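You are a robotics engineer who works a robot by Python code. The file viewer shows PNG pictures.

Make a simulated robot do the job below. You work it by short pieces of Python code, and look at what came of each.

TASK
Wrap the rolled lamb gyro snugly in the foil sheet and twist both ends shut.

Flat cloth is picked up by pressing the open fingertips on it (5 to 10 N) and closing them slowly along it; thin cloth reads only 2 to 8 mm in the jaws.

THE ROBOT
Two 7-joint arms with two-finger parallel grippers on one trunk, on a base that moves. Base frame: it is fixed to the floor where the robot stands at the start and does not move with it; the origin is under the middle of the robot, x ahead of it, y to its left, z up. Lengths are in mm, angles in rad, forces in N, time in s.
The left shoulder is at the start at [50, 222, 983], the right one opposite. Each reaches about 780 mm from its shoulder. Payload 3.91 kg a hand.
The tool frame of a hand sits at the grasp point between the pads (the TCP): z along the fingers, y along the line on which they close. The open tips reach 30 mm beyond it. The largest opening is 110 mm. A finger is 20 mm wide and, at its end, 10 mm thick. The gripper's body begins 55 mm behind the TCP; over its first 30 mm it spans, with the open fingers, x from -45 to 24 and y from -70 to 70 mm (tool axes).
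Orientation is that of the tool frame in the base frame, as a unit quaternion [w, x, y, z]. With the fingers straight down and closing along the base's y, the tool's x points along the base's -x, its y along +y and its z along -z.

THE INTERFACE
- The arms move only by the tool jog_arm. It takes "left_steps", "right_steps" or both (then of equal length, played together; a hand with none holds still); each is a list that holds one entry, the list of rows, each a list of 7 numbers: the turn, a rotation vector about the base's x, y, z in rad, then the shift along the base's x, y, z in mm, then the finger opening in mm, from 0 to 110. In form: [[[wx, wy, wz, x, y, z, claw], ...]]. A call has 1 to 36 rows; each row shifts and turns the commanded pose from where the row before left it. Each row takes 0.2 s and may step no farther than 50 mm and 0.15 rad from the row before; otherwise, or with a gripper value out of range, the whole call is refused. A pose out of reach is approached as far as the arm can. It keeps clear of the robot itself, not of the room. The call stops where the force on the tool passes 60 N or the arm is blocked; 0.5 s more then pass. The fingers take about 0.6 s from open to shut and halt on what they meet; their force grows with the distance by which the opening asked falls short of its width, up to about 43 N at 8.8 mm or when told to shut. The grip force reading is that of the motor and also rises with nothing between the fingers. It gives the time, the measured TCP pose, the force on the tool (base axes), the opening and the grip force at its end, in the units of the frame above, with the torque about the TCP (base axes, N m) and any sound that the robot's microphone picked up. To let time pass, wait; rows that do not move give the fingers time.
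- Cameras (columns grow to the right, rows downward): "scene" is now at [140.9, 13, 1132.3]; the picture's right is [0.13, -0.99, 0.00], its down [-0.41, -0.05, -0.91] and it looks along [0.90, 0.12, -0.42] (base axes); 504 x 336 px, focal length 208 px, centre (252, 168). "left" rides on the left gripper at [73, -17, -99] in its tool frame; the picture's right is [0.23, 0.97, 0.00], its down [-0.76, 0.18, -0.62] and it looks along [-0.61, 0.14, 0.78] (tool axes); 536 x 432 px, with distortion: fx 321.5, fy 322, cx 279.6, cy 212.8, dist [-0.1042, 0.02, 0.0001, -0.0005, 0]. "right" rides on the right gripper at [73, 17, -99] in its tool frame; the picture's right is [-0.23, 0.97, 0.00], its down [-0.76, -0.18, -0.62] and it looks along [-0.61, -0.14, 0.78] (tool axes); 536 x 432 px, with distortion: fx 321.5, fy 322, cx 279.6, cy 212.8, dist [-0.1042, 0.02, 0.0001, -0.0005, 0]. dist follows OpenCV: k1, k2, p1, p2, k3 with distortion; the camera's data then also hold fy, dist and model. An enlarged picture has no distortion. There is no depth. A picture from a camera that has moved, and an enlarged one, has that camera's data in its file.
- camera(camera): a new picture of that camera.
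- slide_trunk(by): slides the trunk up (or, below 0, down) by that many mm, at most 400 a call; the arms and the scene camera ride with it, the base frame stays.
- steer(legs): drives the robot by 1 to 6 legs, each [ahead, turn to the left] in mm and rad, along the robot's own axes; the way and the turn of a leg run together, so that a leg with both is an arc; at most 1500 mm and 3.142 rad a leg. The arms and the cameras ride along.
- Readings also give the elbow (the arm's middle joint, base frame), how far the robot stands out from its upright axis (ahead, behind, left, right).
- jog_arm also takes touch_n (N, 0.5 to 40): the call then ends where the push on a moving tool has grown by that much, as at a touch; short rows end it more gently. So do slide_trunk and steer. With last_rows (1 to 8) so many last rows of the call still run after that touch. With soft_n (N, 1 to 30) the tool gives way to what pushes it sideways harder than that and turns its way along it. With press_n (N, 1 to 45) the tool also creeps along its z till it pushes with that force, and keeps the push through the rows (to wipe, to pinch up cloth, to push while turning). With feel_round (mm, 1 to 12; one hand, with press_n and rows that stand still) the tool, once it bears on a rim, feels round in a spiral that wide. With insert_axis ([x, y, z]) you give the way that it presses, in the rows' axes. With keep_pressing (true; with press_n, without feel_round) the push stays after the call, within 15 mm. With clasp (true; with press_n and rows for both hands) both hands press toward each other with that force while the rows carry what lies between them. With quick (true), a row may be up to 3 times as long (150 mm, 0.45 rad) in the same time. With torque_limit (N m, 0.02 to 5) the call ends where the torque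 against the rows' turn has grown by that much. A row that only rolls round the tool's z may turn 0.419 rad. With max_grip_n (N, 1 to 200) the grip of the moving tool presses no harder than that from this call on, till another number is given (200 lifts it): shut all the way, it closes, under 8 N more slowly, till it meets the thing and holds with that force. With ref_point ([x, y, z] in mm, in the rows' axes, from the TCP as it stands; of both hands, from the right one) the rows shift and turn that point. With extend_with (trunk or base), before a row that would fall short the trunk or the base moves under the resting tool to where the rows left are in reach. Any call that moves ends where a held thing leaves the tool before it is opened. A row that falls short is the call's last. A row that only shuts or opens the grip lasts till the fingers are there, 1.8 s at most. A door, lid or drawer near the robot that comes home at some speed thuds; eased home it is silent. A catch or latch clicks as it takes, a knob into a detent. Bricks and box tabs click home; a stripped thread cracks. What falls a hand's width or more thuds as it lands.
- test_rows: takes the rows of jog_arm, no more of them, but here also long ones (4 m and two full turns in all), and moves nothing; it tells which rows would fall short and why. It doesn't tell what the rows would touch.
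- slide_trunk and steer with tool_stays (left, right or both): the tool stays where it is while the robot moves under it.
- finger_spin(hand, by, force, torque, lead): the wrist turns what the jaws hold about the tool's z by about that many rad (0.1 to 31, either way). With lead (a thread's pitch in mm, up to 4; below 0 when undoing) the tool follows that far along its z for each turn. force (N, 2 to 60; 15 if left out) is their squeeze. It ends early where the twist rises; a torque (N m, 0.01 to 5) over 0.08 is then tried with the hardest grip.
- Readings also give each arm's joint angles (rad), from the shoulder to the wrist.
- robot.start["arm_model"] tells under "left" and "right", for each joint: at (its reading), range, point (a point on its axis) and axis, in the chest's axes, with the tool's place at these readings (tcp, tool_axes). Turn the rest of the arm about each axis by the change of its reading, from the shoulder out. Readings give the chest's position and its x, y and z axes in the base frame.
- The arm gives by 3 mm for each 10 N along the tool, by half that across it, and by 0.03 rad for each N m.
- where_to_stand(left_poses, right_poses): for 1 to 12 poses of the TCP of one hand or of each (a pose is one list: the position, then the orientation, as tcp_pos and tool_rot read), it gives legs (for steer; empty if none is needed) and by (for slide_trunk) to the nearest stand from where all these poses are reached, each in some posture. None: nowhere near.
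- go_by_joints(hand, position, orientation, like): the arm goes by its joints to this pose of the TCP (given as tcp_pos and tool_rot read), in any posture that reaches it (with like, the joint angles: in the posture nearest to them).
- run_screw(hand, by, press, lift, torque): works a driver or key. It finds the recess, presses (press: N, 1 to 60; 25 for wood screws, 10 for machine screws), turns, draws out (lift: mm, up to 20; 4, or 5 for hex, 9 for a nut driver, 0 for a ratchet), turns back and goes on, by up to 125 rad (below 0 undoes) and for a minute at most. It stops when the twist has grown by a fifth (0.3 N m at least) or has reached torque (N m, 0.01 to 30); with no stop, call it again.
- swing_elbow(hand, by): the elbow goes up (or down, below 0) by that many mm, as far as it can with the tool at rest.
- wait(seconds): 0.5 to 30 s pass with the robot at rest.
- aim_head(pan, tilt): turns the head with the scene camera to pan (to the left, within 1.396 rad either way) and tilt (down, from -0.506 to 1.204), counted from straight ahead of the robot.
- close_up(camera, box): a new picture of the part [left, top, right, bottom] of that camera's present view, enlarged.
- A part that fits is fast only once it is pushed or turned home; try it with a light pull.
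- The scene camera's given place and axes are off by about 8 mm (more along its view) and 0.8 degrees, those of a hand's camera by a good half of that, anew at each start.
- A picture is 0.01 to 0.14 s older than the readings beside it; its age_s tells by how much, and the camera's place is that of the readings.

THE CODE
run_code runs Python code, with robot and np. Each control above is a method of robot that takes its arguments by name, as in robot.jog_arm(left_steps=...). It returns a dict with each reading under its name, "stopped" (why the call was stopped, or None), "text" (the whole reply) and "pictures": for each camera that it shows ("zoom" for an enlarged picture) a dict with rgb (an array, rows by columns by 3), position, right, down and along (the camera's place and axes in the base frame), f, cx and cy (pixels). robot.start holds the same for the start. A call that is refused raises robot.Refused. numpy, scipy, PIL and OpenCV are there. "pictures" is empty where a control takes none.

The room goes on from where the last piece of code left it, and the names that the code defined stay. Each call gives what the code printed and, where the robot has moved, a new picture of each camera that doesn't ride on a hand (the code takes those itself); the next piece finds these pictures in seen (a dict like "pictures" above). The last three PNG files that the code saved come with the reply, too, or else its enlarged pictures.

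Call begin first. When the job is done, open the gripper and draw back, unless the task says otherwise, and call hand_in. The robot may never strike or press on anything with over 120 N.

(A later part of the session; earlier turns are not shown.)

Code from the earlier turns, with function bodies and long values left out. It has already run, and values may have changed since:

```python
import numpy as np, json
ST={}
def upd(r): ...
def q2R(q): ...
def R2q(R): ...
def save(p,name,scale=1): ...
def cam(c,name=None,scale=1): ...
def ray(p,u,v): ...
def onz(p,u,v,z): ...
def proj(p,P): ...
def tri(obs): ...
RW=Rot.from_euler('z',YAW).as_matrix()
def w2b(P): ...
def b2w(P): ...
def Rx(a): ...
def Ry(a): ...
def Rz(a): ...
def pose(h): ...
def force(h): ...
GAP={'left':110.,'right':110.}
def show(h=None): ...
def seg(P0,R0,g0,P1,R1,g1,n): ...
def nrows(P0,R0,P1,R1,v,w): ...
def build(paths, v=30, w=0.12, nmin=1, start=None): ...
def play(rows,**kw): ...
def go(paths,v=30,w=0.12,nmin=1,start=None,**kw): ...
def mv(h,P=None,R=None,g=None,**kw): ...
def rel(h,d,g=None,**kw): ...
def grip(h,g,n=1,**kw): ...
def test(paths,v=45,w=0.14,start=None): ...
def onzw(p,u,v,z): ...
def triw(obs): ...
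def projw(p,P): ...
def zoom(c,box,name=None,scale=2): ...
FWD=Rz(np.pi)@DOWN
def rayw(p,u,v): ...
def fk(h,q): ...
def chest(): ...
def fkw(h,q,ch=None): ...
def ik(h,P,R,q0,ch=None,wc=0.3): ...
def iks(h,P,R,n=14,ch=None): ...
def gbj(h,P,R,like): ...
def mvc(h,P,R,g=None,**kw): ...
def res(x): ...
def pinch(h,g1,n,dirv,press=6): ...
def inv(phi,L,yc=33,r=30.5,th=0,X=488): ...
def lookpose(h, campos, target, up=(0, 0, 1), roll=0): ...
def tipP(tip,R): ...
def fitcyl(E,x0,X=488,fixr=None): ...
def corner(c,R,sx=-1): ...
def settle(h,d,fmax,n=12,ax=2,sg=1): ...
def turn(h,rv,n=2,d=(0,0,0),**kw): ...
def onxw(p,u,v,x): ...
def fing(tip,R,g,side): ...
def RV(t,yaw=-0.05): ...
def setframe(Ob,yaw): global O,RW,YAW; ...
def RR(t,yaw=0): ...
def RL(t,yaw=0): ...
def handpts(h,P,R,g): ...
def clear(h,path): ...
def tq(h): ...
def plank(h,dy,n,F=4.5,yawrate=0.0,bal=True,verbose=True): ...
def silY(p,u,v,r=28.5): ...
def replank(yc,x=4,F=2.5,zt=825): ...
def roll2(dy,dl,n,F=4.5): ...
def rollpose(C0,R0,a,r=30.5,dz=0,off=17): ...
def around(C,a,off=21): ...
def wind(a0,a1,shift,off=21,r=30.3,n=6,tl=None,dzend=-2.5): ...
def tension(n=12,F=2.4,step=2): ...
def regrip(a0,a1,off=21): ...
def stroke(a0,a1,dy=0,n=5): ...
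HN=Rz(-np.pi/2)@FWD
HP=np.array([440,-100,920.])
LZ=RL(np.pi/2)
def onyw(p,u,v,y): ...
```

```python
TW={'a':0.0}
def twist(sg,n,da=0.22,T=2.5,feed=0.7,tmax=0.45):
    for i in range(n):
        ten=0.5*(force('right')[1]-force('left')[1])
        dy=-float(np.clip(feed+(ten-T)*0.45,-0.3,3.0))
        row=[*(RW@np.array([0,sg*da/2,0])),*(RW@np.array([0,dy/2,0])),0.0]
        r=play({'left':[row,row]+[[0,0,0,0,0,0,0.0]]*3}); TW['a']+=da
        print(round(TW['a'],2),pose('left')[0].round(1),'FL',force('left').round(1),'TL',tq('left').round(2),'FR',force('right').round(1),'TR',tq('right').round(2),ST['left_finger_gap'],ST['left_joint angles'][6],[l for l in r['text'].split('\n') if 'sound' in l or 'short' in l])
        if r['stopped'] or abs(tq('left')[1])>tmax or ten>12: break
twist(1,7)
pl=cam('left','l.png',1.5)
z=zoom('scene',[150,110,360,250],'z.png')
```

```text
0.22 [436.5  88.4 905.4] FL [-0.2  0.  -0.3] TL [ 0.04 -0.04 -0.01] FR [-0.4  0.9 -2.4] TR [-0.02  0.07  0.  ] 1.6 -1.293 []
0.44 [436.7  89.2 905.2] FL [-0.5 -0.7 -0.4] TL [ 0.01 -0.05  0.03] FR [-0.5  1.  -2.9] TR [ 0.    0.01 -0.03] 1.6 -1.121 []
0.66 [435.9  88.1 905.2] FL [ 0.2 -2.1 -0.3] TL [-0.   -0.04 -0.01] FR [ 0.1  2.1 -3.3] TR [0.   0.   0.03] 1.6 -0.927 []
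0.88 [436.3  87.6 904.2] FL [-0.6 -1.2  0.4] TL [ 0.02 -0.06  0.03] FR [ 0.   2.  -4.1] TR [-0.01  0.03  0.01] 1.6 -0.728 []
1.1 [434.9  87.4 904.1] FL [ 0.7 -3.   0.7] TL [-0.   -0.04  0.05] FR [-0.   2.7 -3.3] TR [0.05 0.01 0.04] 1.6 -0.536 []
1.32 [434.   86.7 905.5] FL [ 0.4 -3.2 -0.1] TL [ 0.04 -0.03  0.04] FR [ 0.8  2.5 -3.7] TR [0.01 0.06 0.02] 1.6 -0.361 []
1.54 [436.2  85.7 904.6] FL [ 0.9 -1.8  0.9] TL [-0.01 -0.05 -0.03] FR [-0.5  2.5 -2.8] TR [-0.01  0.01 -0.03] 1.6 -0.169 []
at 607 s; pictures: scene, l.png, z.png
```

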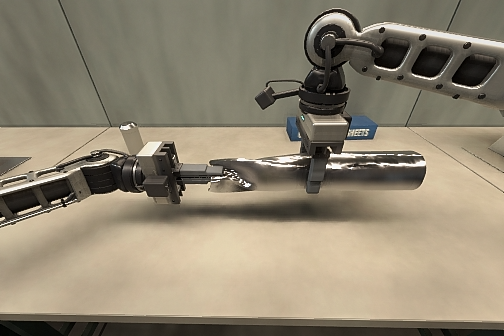

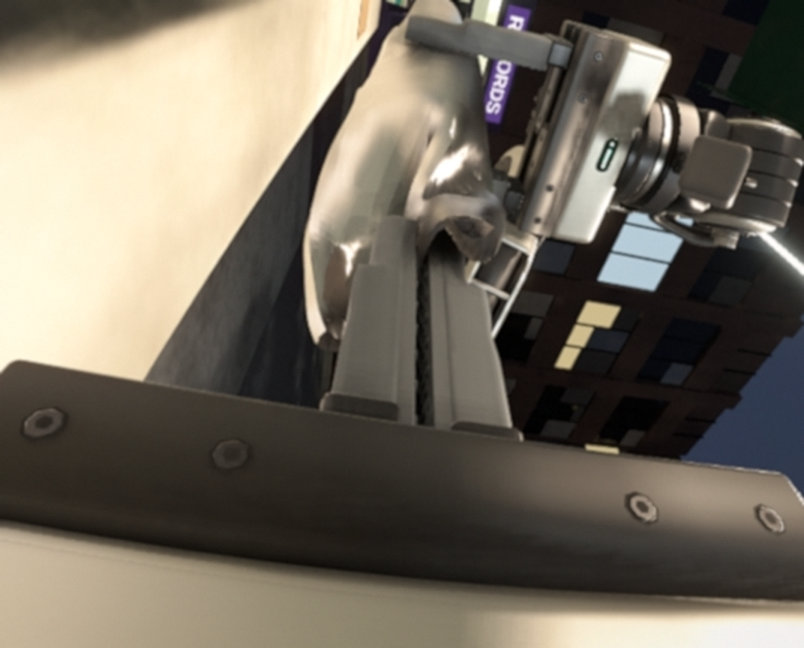

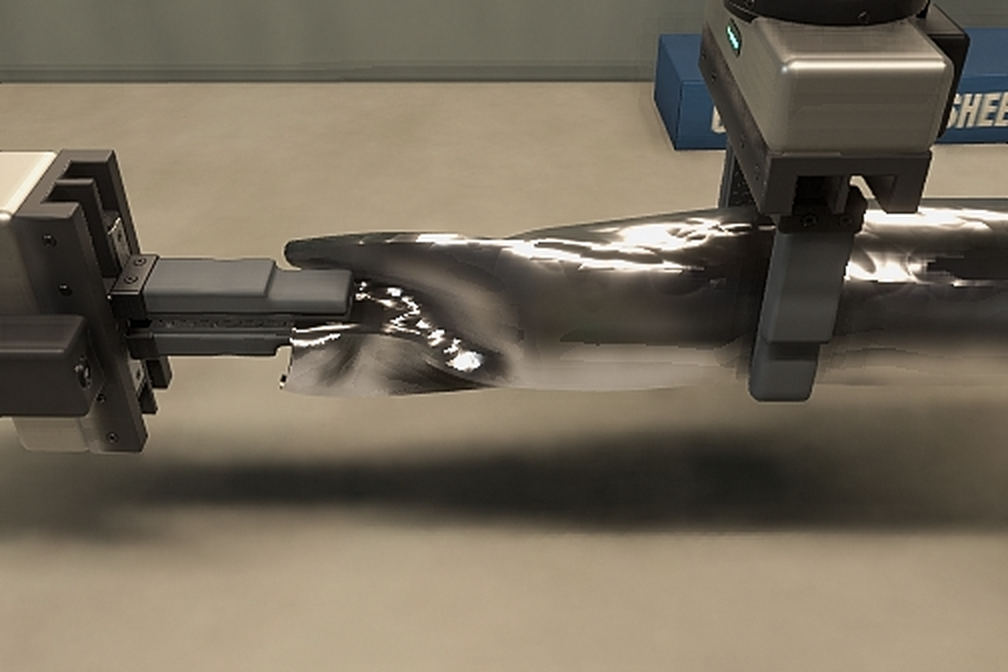

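```python
twist(1,7)
z=zoom('scene',[150,110,360,250],'z0.png')
twist(1,7)
pl=cam('left','l.png',1.5)
z=zoom('scene',[150,110,360,250],'z.png')
```

```text
1.76 [434.8  85.3 903.8] FL [-0.1 -1.6 -0.1] TL [ 0.01 -0.05  0.01] FR [-0.7  1.9 -2.2] TR [ 0.01  0.05 -0.02] 1.6 0.021 []
1.98 [434.7  85.4 904. ] FL [ 0.5 -2.5 -0.7] TL [-0.02 -0.01  0.  ] FR [-0.2  2.6 -2.5] TR [ 0.03 -0.02  0.01] 1.6 0.213 []
2.2 [434.7  83.8 903.7] FL [ 0.2 -1.6  0.1] TL [-0.   -0.02 -0.02] FR [-0.3  2.6 -3. ] TR [0.07 0.02 0.03] 1.6 0.382 []
2.42 [435.   83.3 904.2] FL [ 0.6 -1.5 -0.5] TL [ 0.02 -0.02  0.03] FR [ 0.1  1.8 -3.7] TR [ 0.01 -0.01  0.02] 1.6 0.574 []
2.64 [434.6  83.1 904. ] FL [ 0.1 -2.9  0.4] TL [-0.02 -0.06 -0.01] FR [ 0.3  2.8 -2.8] TR [-0.01  0.01 -0.01] 1.6 0.763 []
2.86 [434.9  81.9 903.1] FL [ 0.2 -1.6 -0.2] TL [-0.01 -0.05  0.05] FR [ 0.2  2.7 -2.5] TR [0.03 0.02 0.02] 1.6 0.951 []
3.08 [434.9  81.7 904.3] FL [-0.1 -3.   1.1] TL [-0.   -0.02  0.  ] FR [-0.9  2.1 -2.9] TR [0.01 0.03 0.01] 1.6 1.126 []
3.3 [434.6  80.9 903.5] FL [ 0.  -1.4  0.2] TL [ 0.   -0.08 -0.01] FR [-0.6  1.6 -2.9] TR [0.01 0.02 0.05] 1.6 1.318 []
3.52 [434.8  81.  903.2] FL [-0.1 -2.6  0.4] TL [ 0.   -0.06  0.01] FR [-0.1  3.4 -2.7] TR [0.03 0.04 0.02] 1.6 1.51 []
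3.74 [435.2  79.6 905. ] FL [ 0.4 -1.7  0.9] TL [-0.03 -0.05  0.04] FR [-0.3  2.7 -3.3] TR [0.05 0.   0.04] 1.6 1.698 []
3.96 [435.1  79.4 905.2] FL [ 1.2 -2.  -0.2] TL [-0.01 -0.05 -0.01] FR [-1.   2.7 -2.9] TR [0.04 0.05 0.04] 1.6 1.89 []
4.18 [434.6  78.3 905.3] FL [ 0.3 -1.4 -0.3] TL [ 0.01 -0.    0.03] FR [-1.2  1.6 -3.4] TR [0.   0.04 0.04] 1.6 2.058 []
4.4 [434.3  78.6 905.7] FL [ 1.  -2.2 -0.6] TL [-0.   -0.03  0.01] FR [-0.2  1.  -3.2] TR [0.04 0.05 0.08] 1.6 2.248 []
4.62 [434.7  78.1 905.4] FL [-0.1 -2.2  0.8] TL [-0.04 -0.05 -0.02] FR [ 0.2  2.3 -3.7] TR [0.02 0.02 0.05] 1.6 2.438 []
at 623 s; pictures: scene, z0.png, l.png, z.png
```

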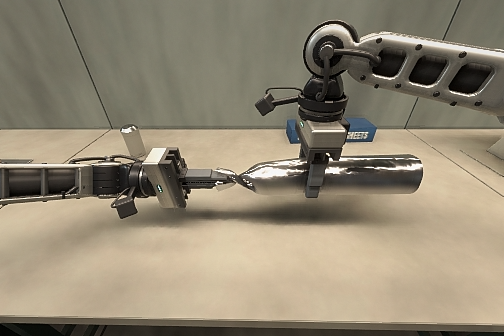

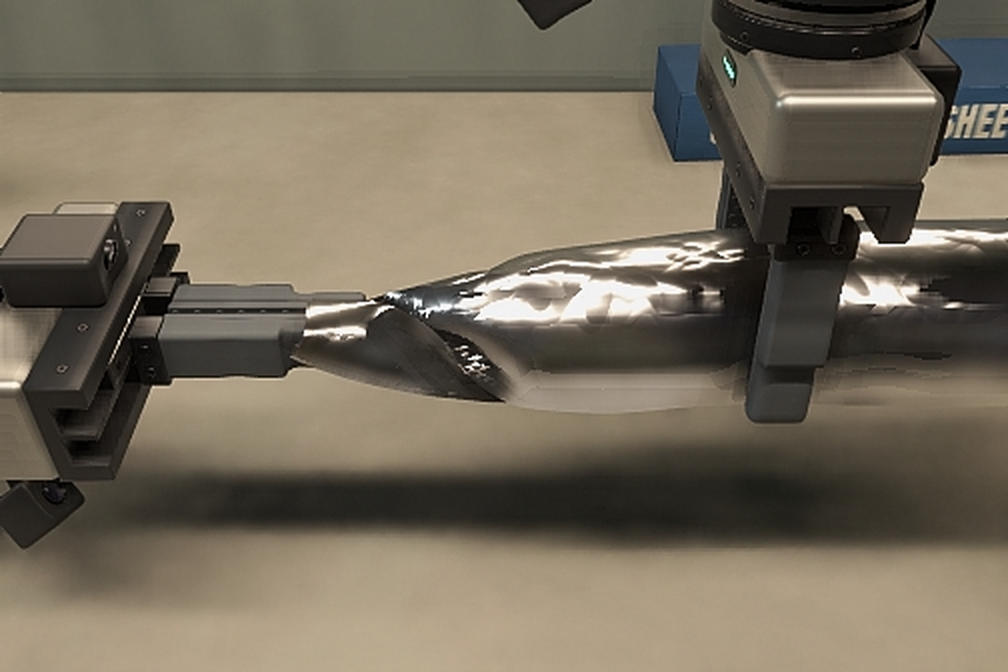

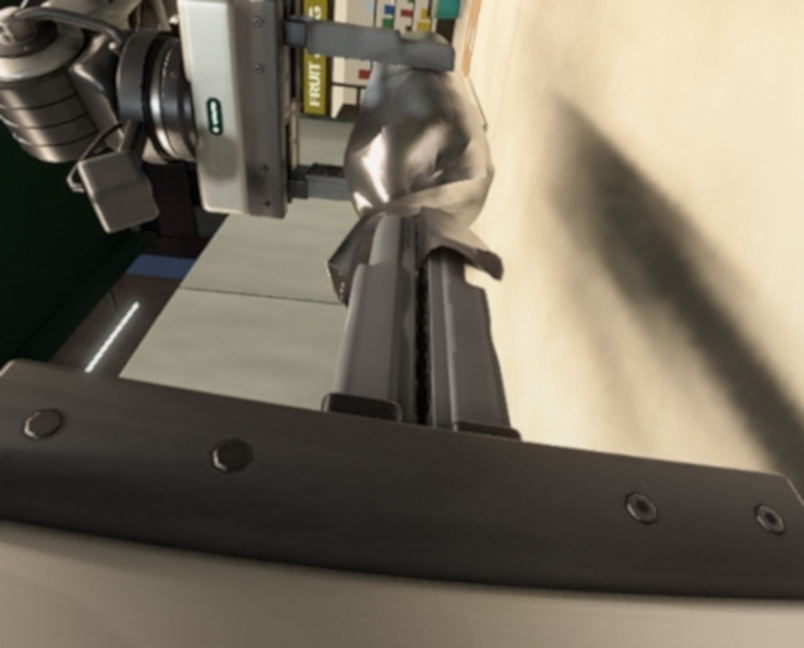

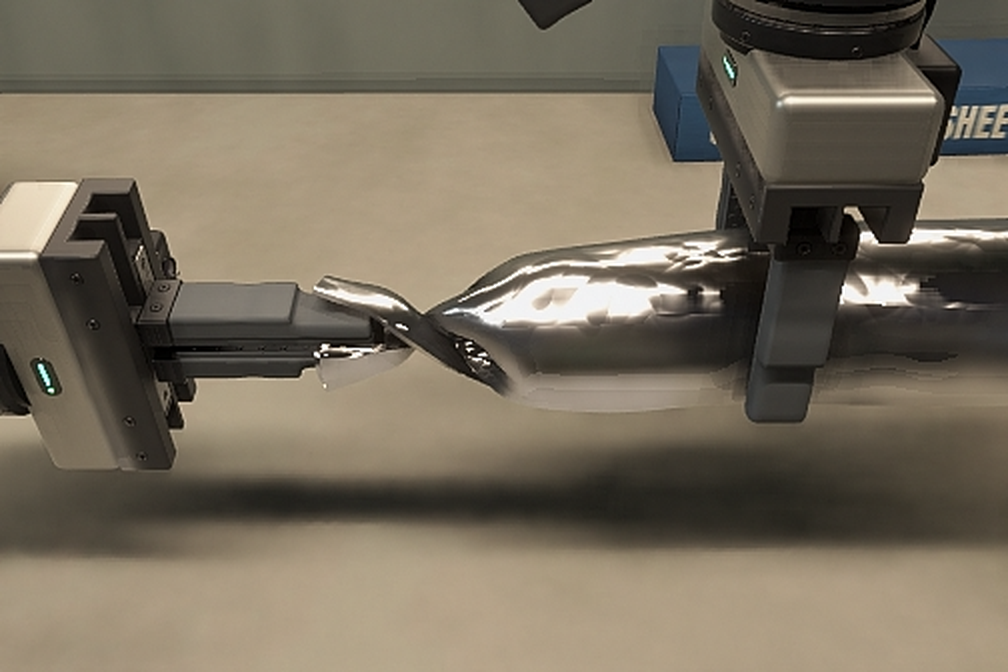

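```python
twist(1,3,da=0.2)
upd(robot.wait(seconds=2))
z=zoom('scene',[190,140,310,220],'z0.png')
P,R=pose('left'); print(P,R.round(2))
rel('left',[0,-2,0])
grip('left',25,n=3); grip('left',100,n=4)
rel('left',[0,50,0],v=10)
pl=cam('left','l.png',1.5)
z=zoom('scene',[190,140,310,220],'z.png')
```

```text
4.82 [434.6  76.4 903.5] FL [ 0.9 -2.1  0.1] TL [-0.01 -0.03  0.  ] FR [-1.   2.4 -2.4] TR [0.02 0.02 0.05] 1.6 2.613 []
5.02 [434.3  76.  903. ] FL [ 0.7 -0.9 -0.5] TL [-0.02 -0.05  0.02] FR [-0.6  1.4 -2.5] TR [0.04 0.05 0.02] 1.6 2.761 []
5.22 [435.6  75.7 904.3] FL [ 1.2 -2.3  0.6] TL [ 0.02 -0.03  0.  ] FR [-0.7  1.1 -3. ] TR [0.05 0.02 0.05] 1.6 2.937 []
[435.54  75.64 904.2 ] [[-0.88 -0.48  0.  ]
 [-0.   -0.   -1.  ]
 [ 0.48 -0.88  0.  ]]
at 638 s; pictures: scene, z0.png, l.png, z.png
```

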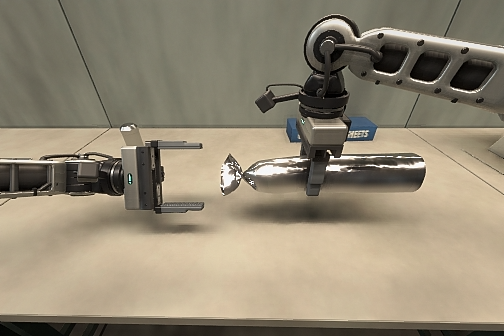

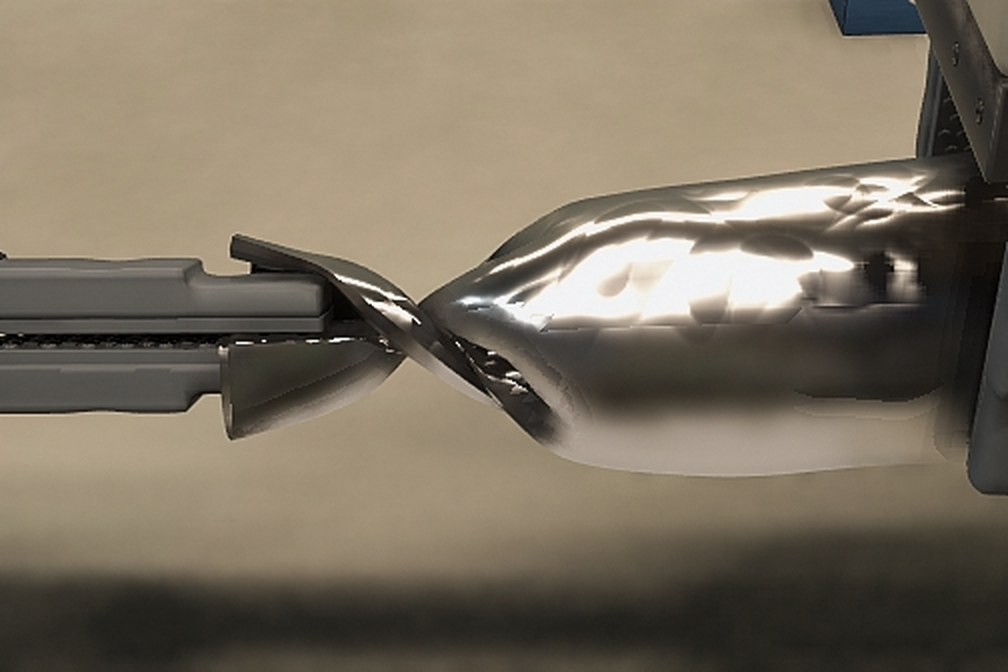

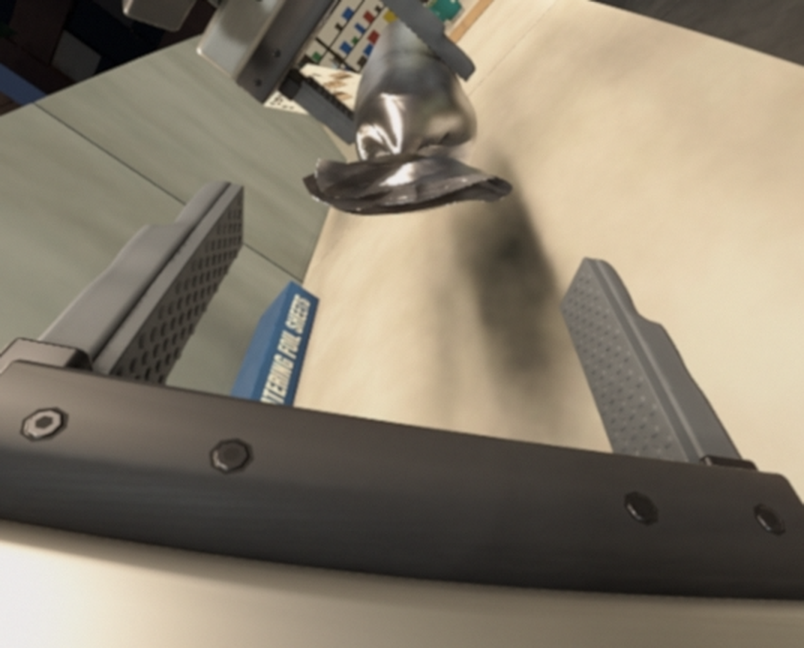

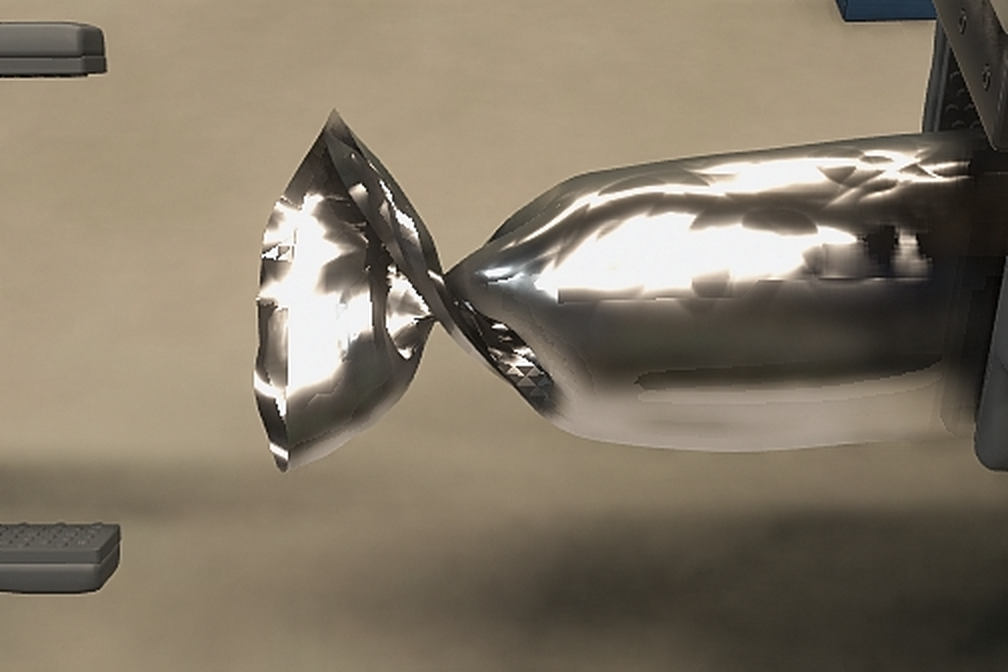

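```python
print([onyw(pl,u/1.5,v/1.5,72).round(0) for u,v in [(305,183),(512,187),(400,195)]])
def rollto(a0,a1,P,g,w=0.3):
    n=int(np.ceil(abs(a1-a0)/w)); rows=[[*(RW@np.array([0,-(a1-a0)/n,0])),0,0,0,float(g)]]*n
    play({'left':rows}); return mvc('left',P,LZ@Rz(a1),g)
rollto(-5.22,-0.73,[436,122,904],70)
show('left')
pl=cam('left','l.png',1.5)
print('sanity')
```

```text
[array([452.,  72., 942.]), array([407.,  72., 889.]), array([434.,  72., 915.])]
left P [435.1 123.4 904.3] x [ 0.67 -0.    0.74] z [-0. -1. -0.] F [ 0.4  0.2 -0.6] T [-0.03 -0.03 -0.01] gap 69.9 gf 0.1 q [ 1.18  1.07 -1.32  1.76 -0.15  0.91 -0.92]
sanity
at 643 s; pictures: scene, l.png
```

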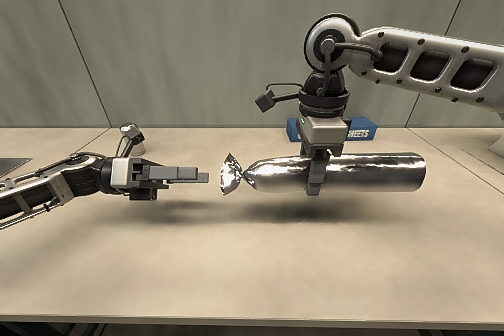

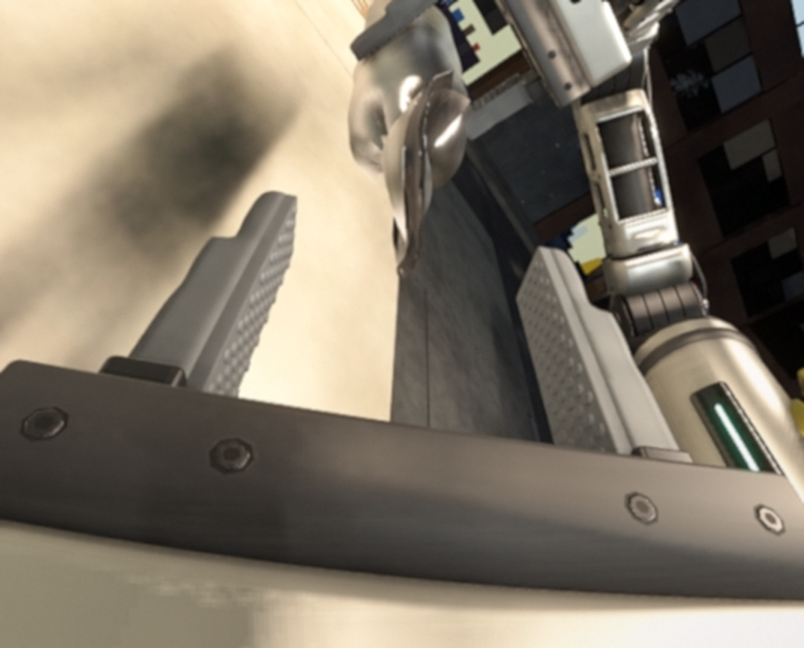

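```python
print([[onyw(pl,u/1.5,v/1.5,y).round(0) for u,v in [(447,73),(402,275),(420,170)]] for y in (66,72,78)])
Ra=LZ@Rz(-0.73)
mvc('left',[434,76,907],Ra,60,v=6)
grip('left',8,n=6); r=play({'left':[[0,0,0,0,0,0,0.0]]*4}); GAP['left']=0.0; show()
z=zoom('scene',[190,140,310,220],'z0.png')
TW['a']=3.87
twist(1,11,da=0.22,T=2.2,feed=0.6)
pl=cam('left','l.png',1.5)
z=zoom('scene',[190,140,310,220],'z.png')
```

```text
[[array([467.,  66., 940.]), array([415.,  66., 886.]), array([446.,  66., 916.])], [array([468.,  72., 940.]), array([418.,  72., 888.]), array([448.,  72., 917.])], [array([469.,  78., 941.]), array([422.,  78., 891.]), array([450.,  78., 918.])]]
left P [434.6  77.1 906.4] x [0.67 0.   0.74] z [ 0. -1.  0.] F [ 0.  -0.7  0.3] T [-0.01 -0.01 -0.01] gap 1.9 gf 27.9 q [ 1.2   0.98 -1.35  1.8  -0.17  0.77 -0.9 ]
right P [440.  -99.6 920.2] x [-0.  1.  0.] z [ 0.  0. -1.] F [-0.   0.7 -3. ] T [ 0.01  0.03 -0.01] gap 62.3 gf 12.7 q [ 1.85  0.52 -1.54  1.65 -1.31  1.72 -0.42]
4.09 [434.9  77.  906.7] FL [ 0.4  0.8 -0.5] TL [-0.03 -0.03  0.01] FR [ 0.6  0.  -3. ] TR [ 0.02 -0.01 -0.03] 1.9 -0.717 []
4.31 [435.1  76.7 906.3] FL [-0.1 -0.1 -0.1] TL [-0.01  0.02  0.  ] FR [-0.2 -0.1 -2.3] TR [-0.02  0.02 -0.01] 1.9 -0.527 []
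4.53 [434.5  77.2 906.5] FL [ 0.6 -0.6  0. ] TL [-0.01 -0.05  0.  ] FR [-0.8  0.6 -3.3] TR [ 0.01 -0.02  0.04] 1.9 -0.335 []
4.75 [434.8  76.7 906.1] FL [ 0.5 -1.6 -0.9] TL [-0.   -0.04  0.02] FR [-0.3 -0.9 -2.5] TR [-0.01  0.03  0.01] 1.9 -0.164 []
4.97 [434.2  77.4 906.4] FL [0.4 0.5 0.3] TL [-0.01 -0.02 -0.02] FR [-0.6  0.1 -3.2] TR [0.02 0.01 0.05] 1.9 0.028 []
5.19 [434.8  77.6 906.3] FL [-0.4 -0.2  0.1] TL [ 0.01 -0.03  0.03] FR [-0.   0.6 -2.7] TR [ 0.01 -0.01  0.  ] 1.9 0.223 []
5.41 [435.1  78.4 906.4] FL [0.5 0.3 0.4] TL [ 0.   -0.08 -0.02] FR [ 0.7 -0.3 -2.3] TR [-0.02  0.    0.05] 1.9 0.415 []
5.63 [434.9  78.1 906.6] FL [ 1.2 -0.7 -0.4] TL [ 0.01 -0.03 -0.03] FR [-0.1  0.  -3.3] TR [0.03 0.03 0.  ] 1.9 0.607 []
5.85 [434.8  77.4 907.6] FL [ 0.3 -1.4  0.9] TL [-0.   -0.02 -0.01] FR [-0.1  0.4 -3.3] TR [0.01 0.04 0.01] 1.9 0.78 []
6.07 [434.5  77.7 908. ] FL [ 0.2 -0.7 -0.8] TL [ 0.05 -0.01  0.02] FR [-0.7  0.5 -2.8] TR [ 0.    0.01 -0.01] 1.9 0.974 []
6.29 [434.7  78.4 907.7] FL [-0.8 -0.7 -0.9] TL [ 0.04 -0.04  0.02] FR [-0.7  1.4 -2.4] TR [-0.02 -0.02  0.  ] 1.9 1.168 []
at 661 s; pictures: scene, z0.png, l.png, z.png
```

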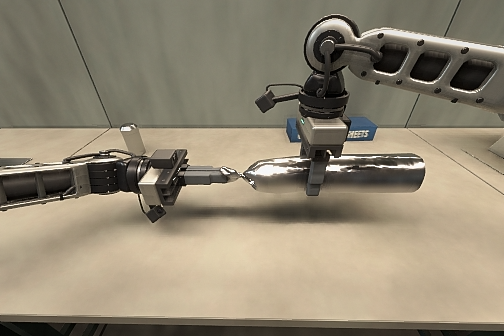

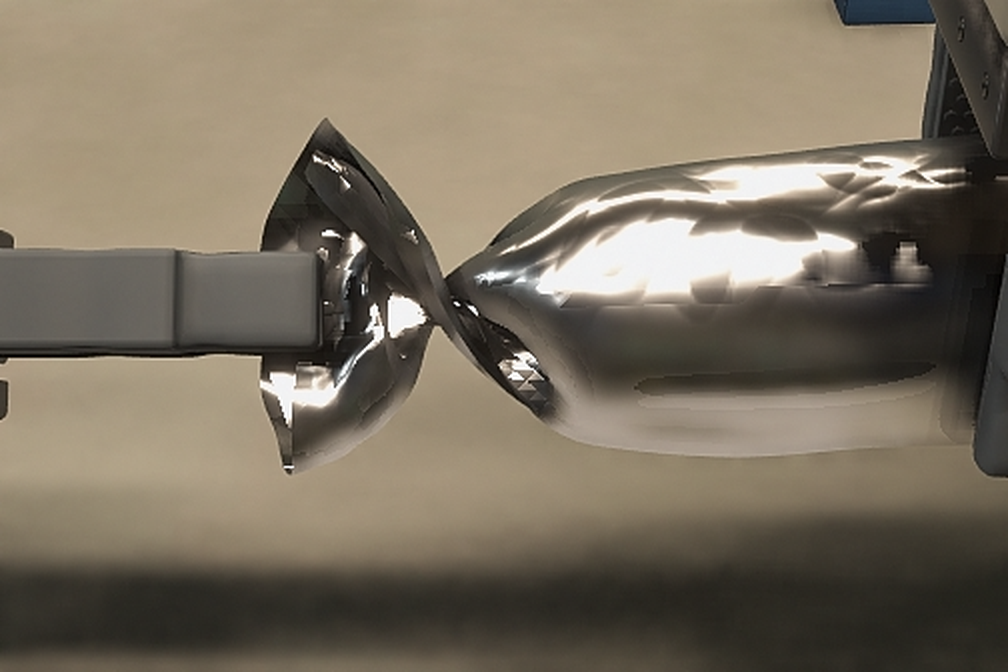

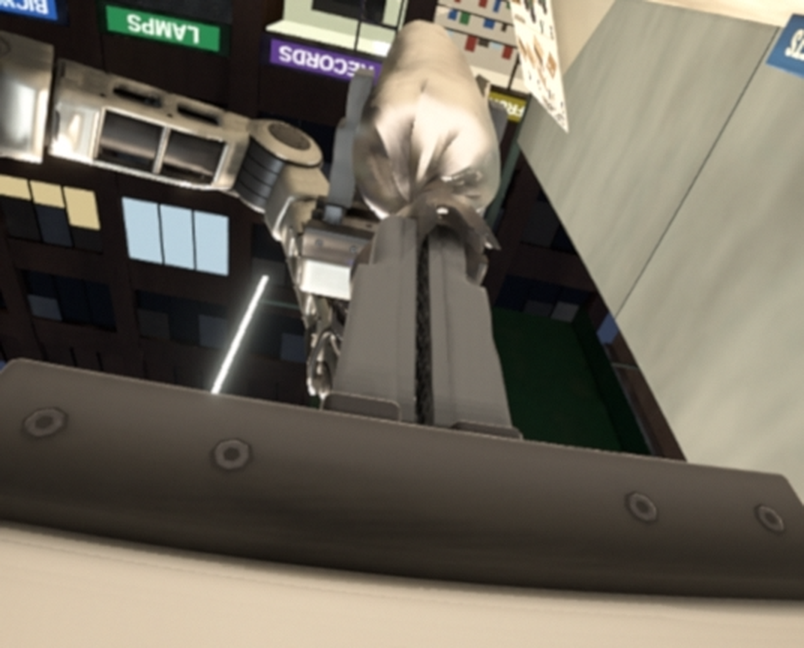

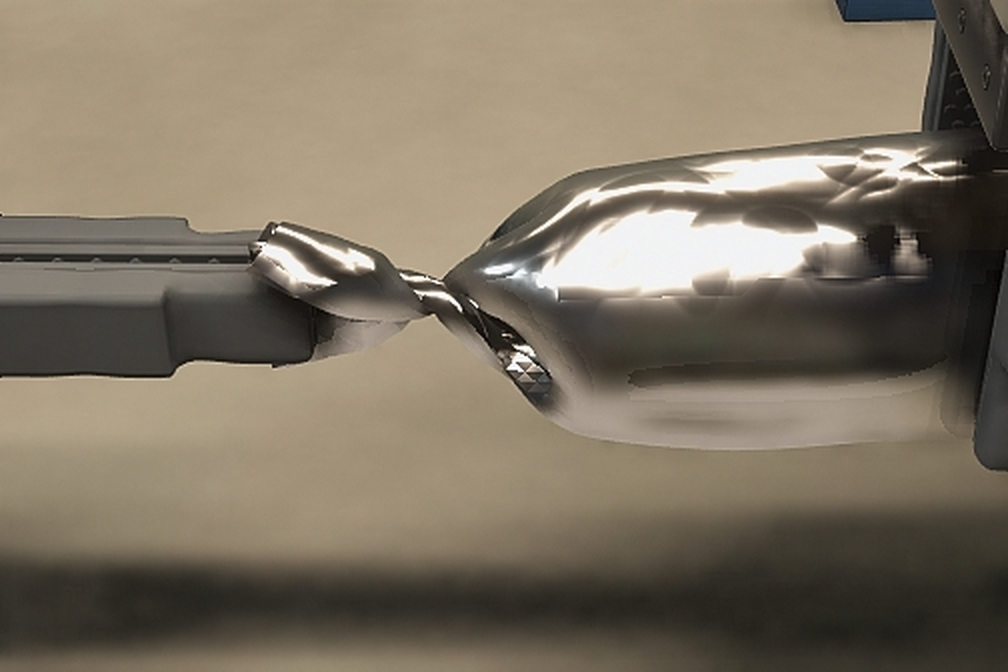

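```python
r=upd(robot.wait(seconds=3)); print(force('left').round(2),tq('left').round(3),force('right').round(2),tq('right').round(3))
z=zoom('scene',[215,155,275,195],'z.png')
zl=zoom('left',[220,70,350,190],'l.png',1.6)
zr=cam('right','r.png',1.5)
```

```text
[ 0.5  -0.96  0.3 ] [-0.01 -0.01 -0.01] [ 0.02  0.2  -2.9 ] [0.05 0.03 0.04]
at 664 s; pictures: scene, z.png, l.png, r.png
```

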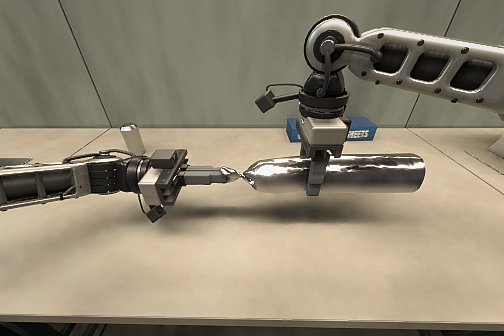

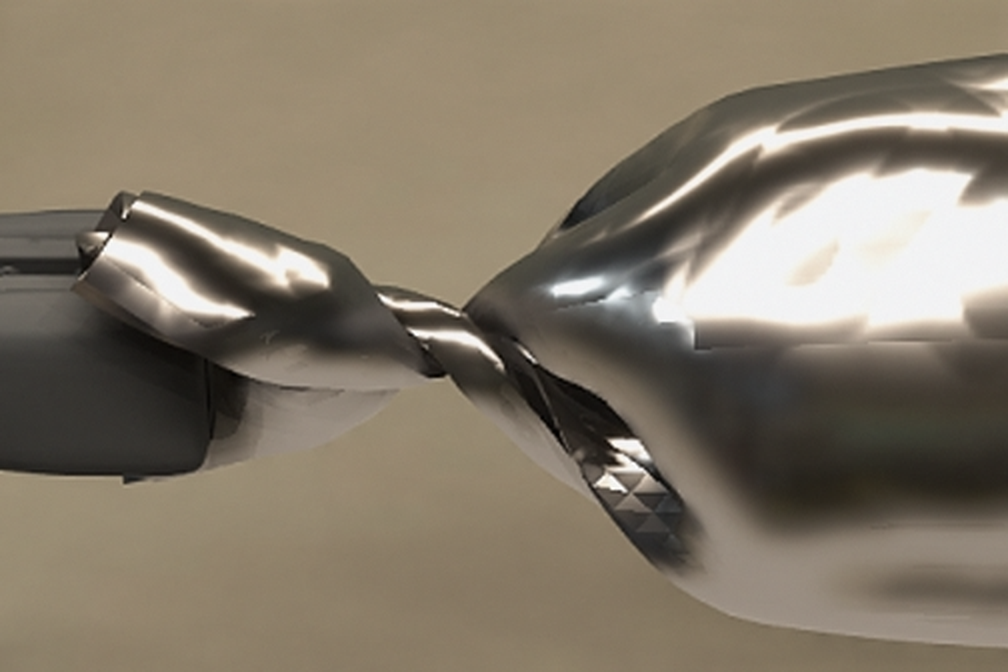

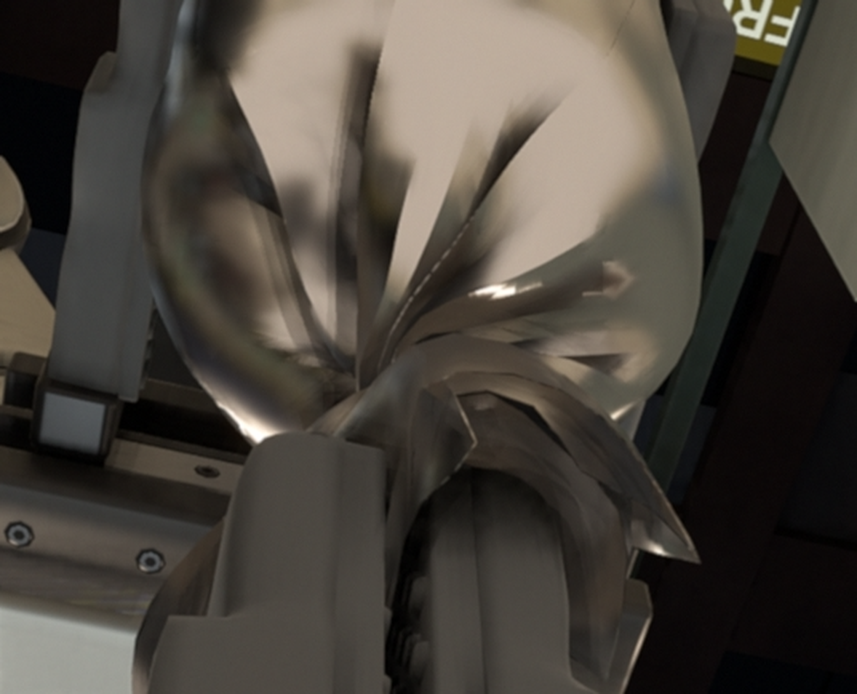

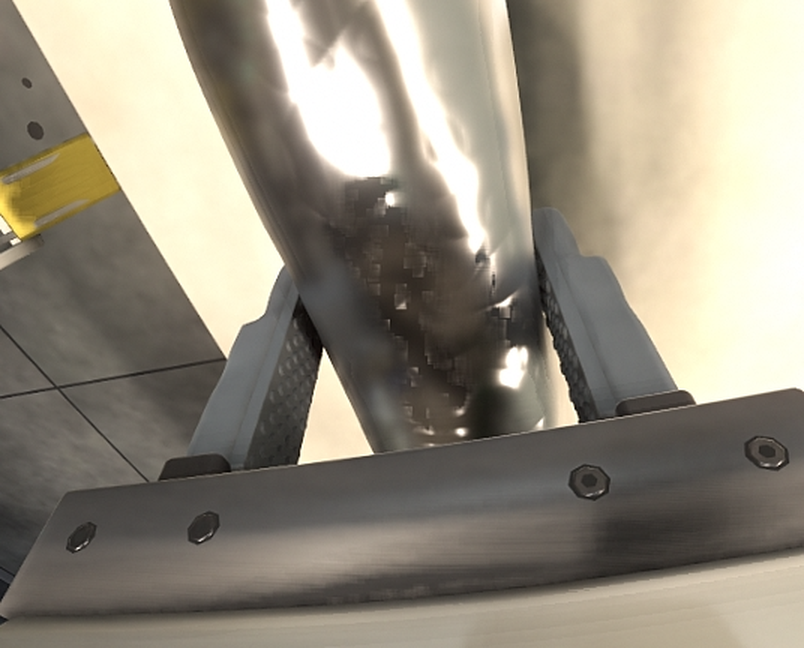

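```python
twist(1,4,da=0.22,T=2.2,feed=0.6)
z=zoom('scene',[215,155,275,195],'z0.png')
twist(1,4,da=0.22,T=2.2,feed=0.6)
r=upd(robot.wait(seconds=2)); print(force('left').round(2),tq('left').round(3),force('right').round(2),tq('right').round(3))
z=zoom('scene',[215,155,275,195],'z.png')
```

```text
6.51 [434.2  78.  907.6] FL [ 0.1 -1.  -0.6] TL [ 0.04 -0.04  0.03] FR [-0.2  0.7 -3.2] TR [0.04 0.01 0.02] 1.9 1.349 []
6.73 [434.6  77.5 907.3] FL [ 0.2 -0.3 -1. ] TL [ 0.05 -0.04  0.03] FR [ 0.1  1.2 -2.8] TR [-0.02  0.03  0.03] 1.9 1.522 []
6.95 [435.5  78.4 906.8] FL [-0.4 -0.6 -0.3] TL [ 0.01 -0.    0.04] FR [ 0.  -0.9 -2.9] TR [-0.02 -0.02  0.03] 1.9 1.709 []
7.17 [435.4  78.9 907. ] FL [ 0.4 -0.1  0.5] TL [ 0.02 -0.03  0.04] FR [ 0.6  0.1 -3.2] TR [-0.02  0.02 -0.02] 1.9 1.897 []
7.39 [435.3  79.  906.9] FL [ 0.7 -0.2  0.1] TL [-0.01 -0.05 -0.02] FR [-0.6 -0.  -2.6] TR [ 0.03 -0.    0.  ] 1.9 2.087 []
7.61 [435.1  78.6 906.8] FL [-0.3 -0.4 -0.1] TL [ 0.   -0.05  0.02] FR [-0.7  0.4 -2.5] TR [ 0.01 -0.    0.01] 1.9 2.295 []
7.83 [433.9  78.8 906.9] FL [ 0.1 -0.2 -0.9] TL [-0.01 -0.02 -0.02] FR [-0.9  1.1 -3.7] TR [-0.02 -0.04  0.04] 1.9 2.482 []
8.05 [436.   79.1 907.4] FL [ 0.3 -1.3  1. ] TL [-0.   -0.01  0.03] FR [ 0.3  1.4 -2.3] TR [ 0.06 -0.01  0.03] 1.9 2.683 []
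[ 0.72 -1.69 -0.1 ] [ 0.05 -0.04  0.03] [-0.17  1.23 -2.6 ] [0.02 0.02 0.01]
at 674 s; pictures: scene, z0.png, z.png
```

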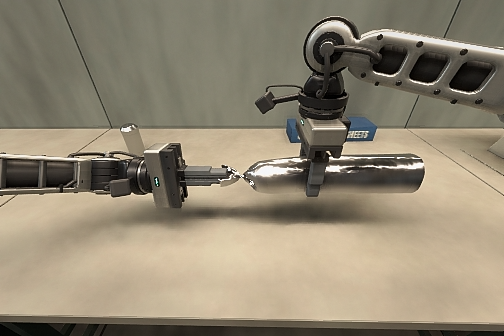

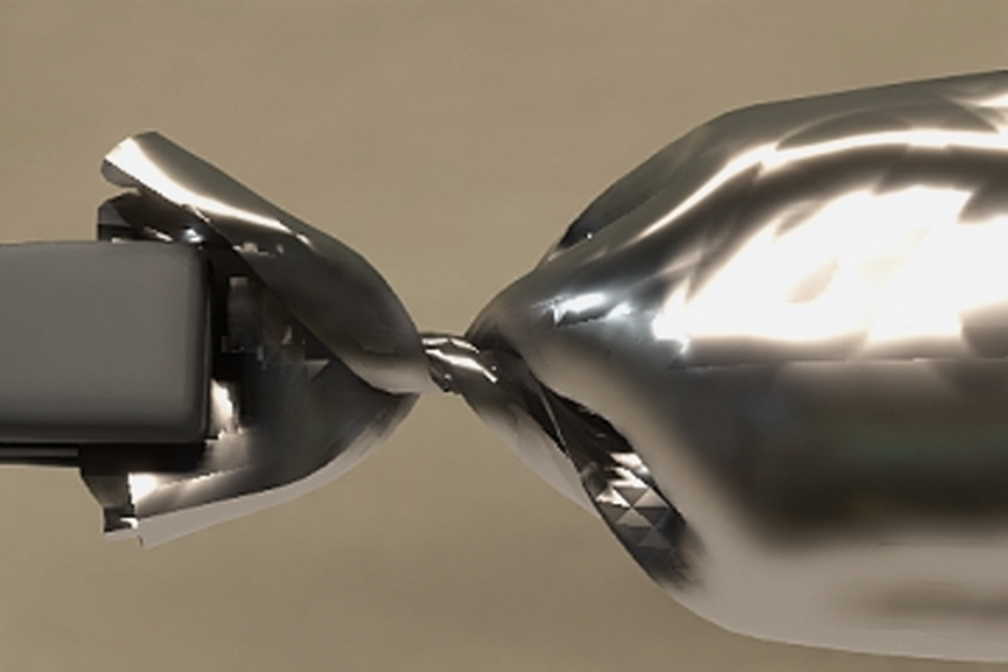

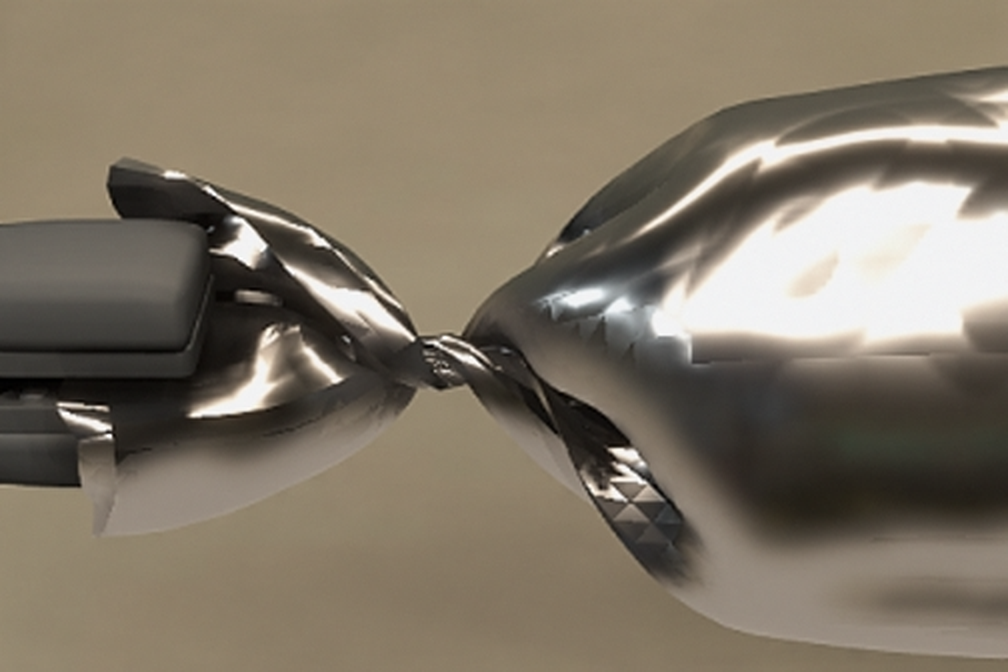

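```python
rel('left',[0,-2,0])
grip('left',25,n=3); grip('left',100,n=4)
rel('left',[0,50,0],v=10); show('left')
pl=cam('left','l.png',1.5)
z=zoom('scene',[205,148,285,202],'z.png')
```

```text
left P [435.7 127.8 907. ] x [-0.98  0.    0.19] z [-0. -1. -0.] F [-0.2 -0.1  0.1] T [ 0.02  0.02 -0.01] gap 100.4 gf 0.1 q [ 1.95  0.97 -2.34  1.75  0.49  0.99  2.75]
at 684 s; pictures: scene, l.png, z.png
```

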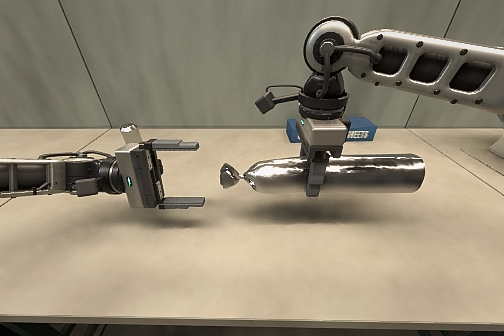

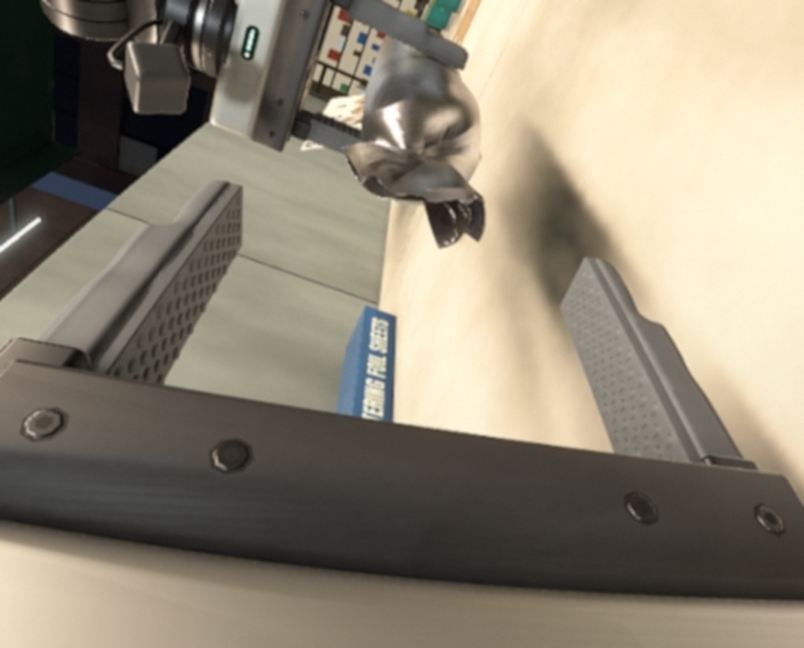

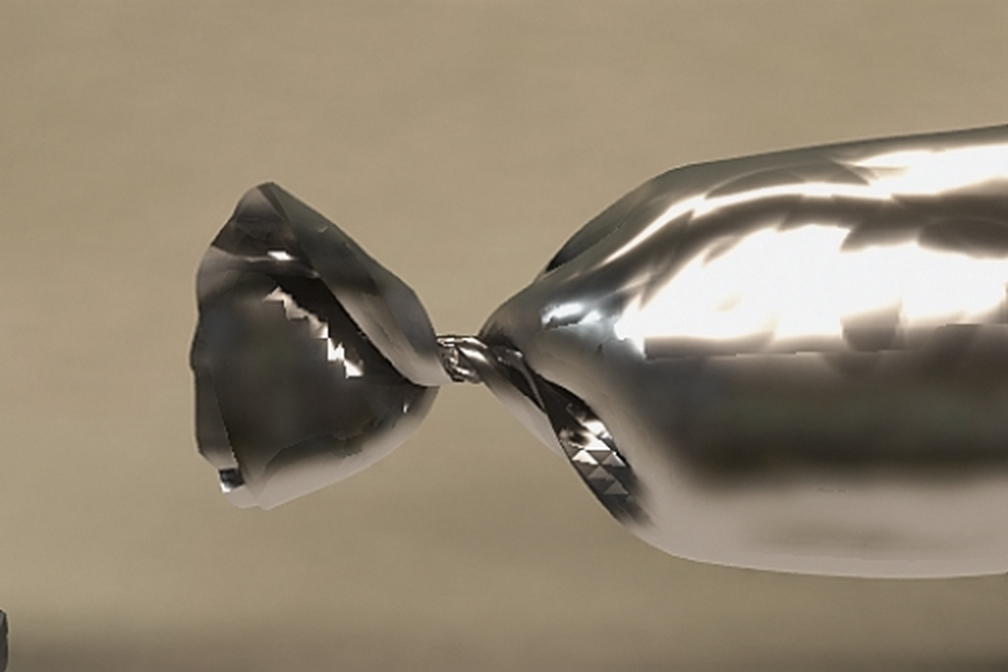

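```python
rel('left',[0,120,0],v=20)
rollto(-4.91,0,[440,250,905],110)
go({'right':[(HP,FWD,45),(HP,HN,45)]},v=15,w=0.08)
mvc('right',HP,HN,45); show('right')
go({'left':[([440,200,900],LZ,110)]},v=20)
plA=cam('left','l0.png',1.5)
go({'left':[([440,200,870],LZ,110)]},v=20)
plB=cam('left','l.png',1.5)
zA=zoom('scene',[150,110,440,250],'z.png')
```

```text
right P [ 440.  -100.4  921.1] x [ 0. -1. -0.] z [-0.  0. -1.] F [-0.2 -0.1 -3.5] T [-0.   -0.03  0.02] gap 62.0 gf 12.7 q [ 2.07  0.5  -1.82  1.65 -1.14  1.54  2.66]
at 703 s; pictures: scene, l0.png, l.png, z.png
```

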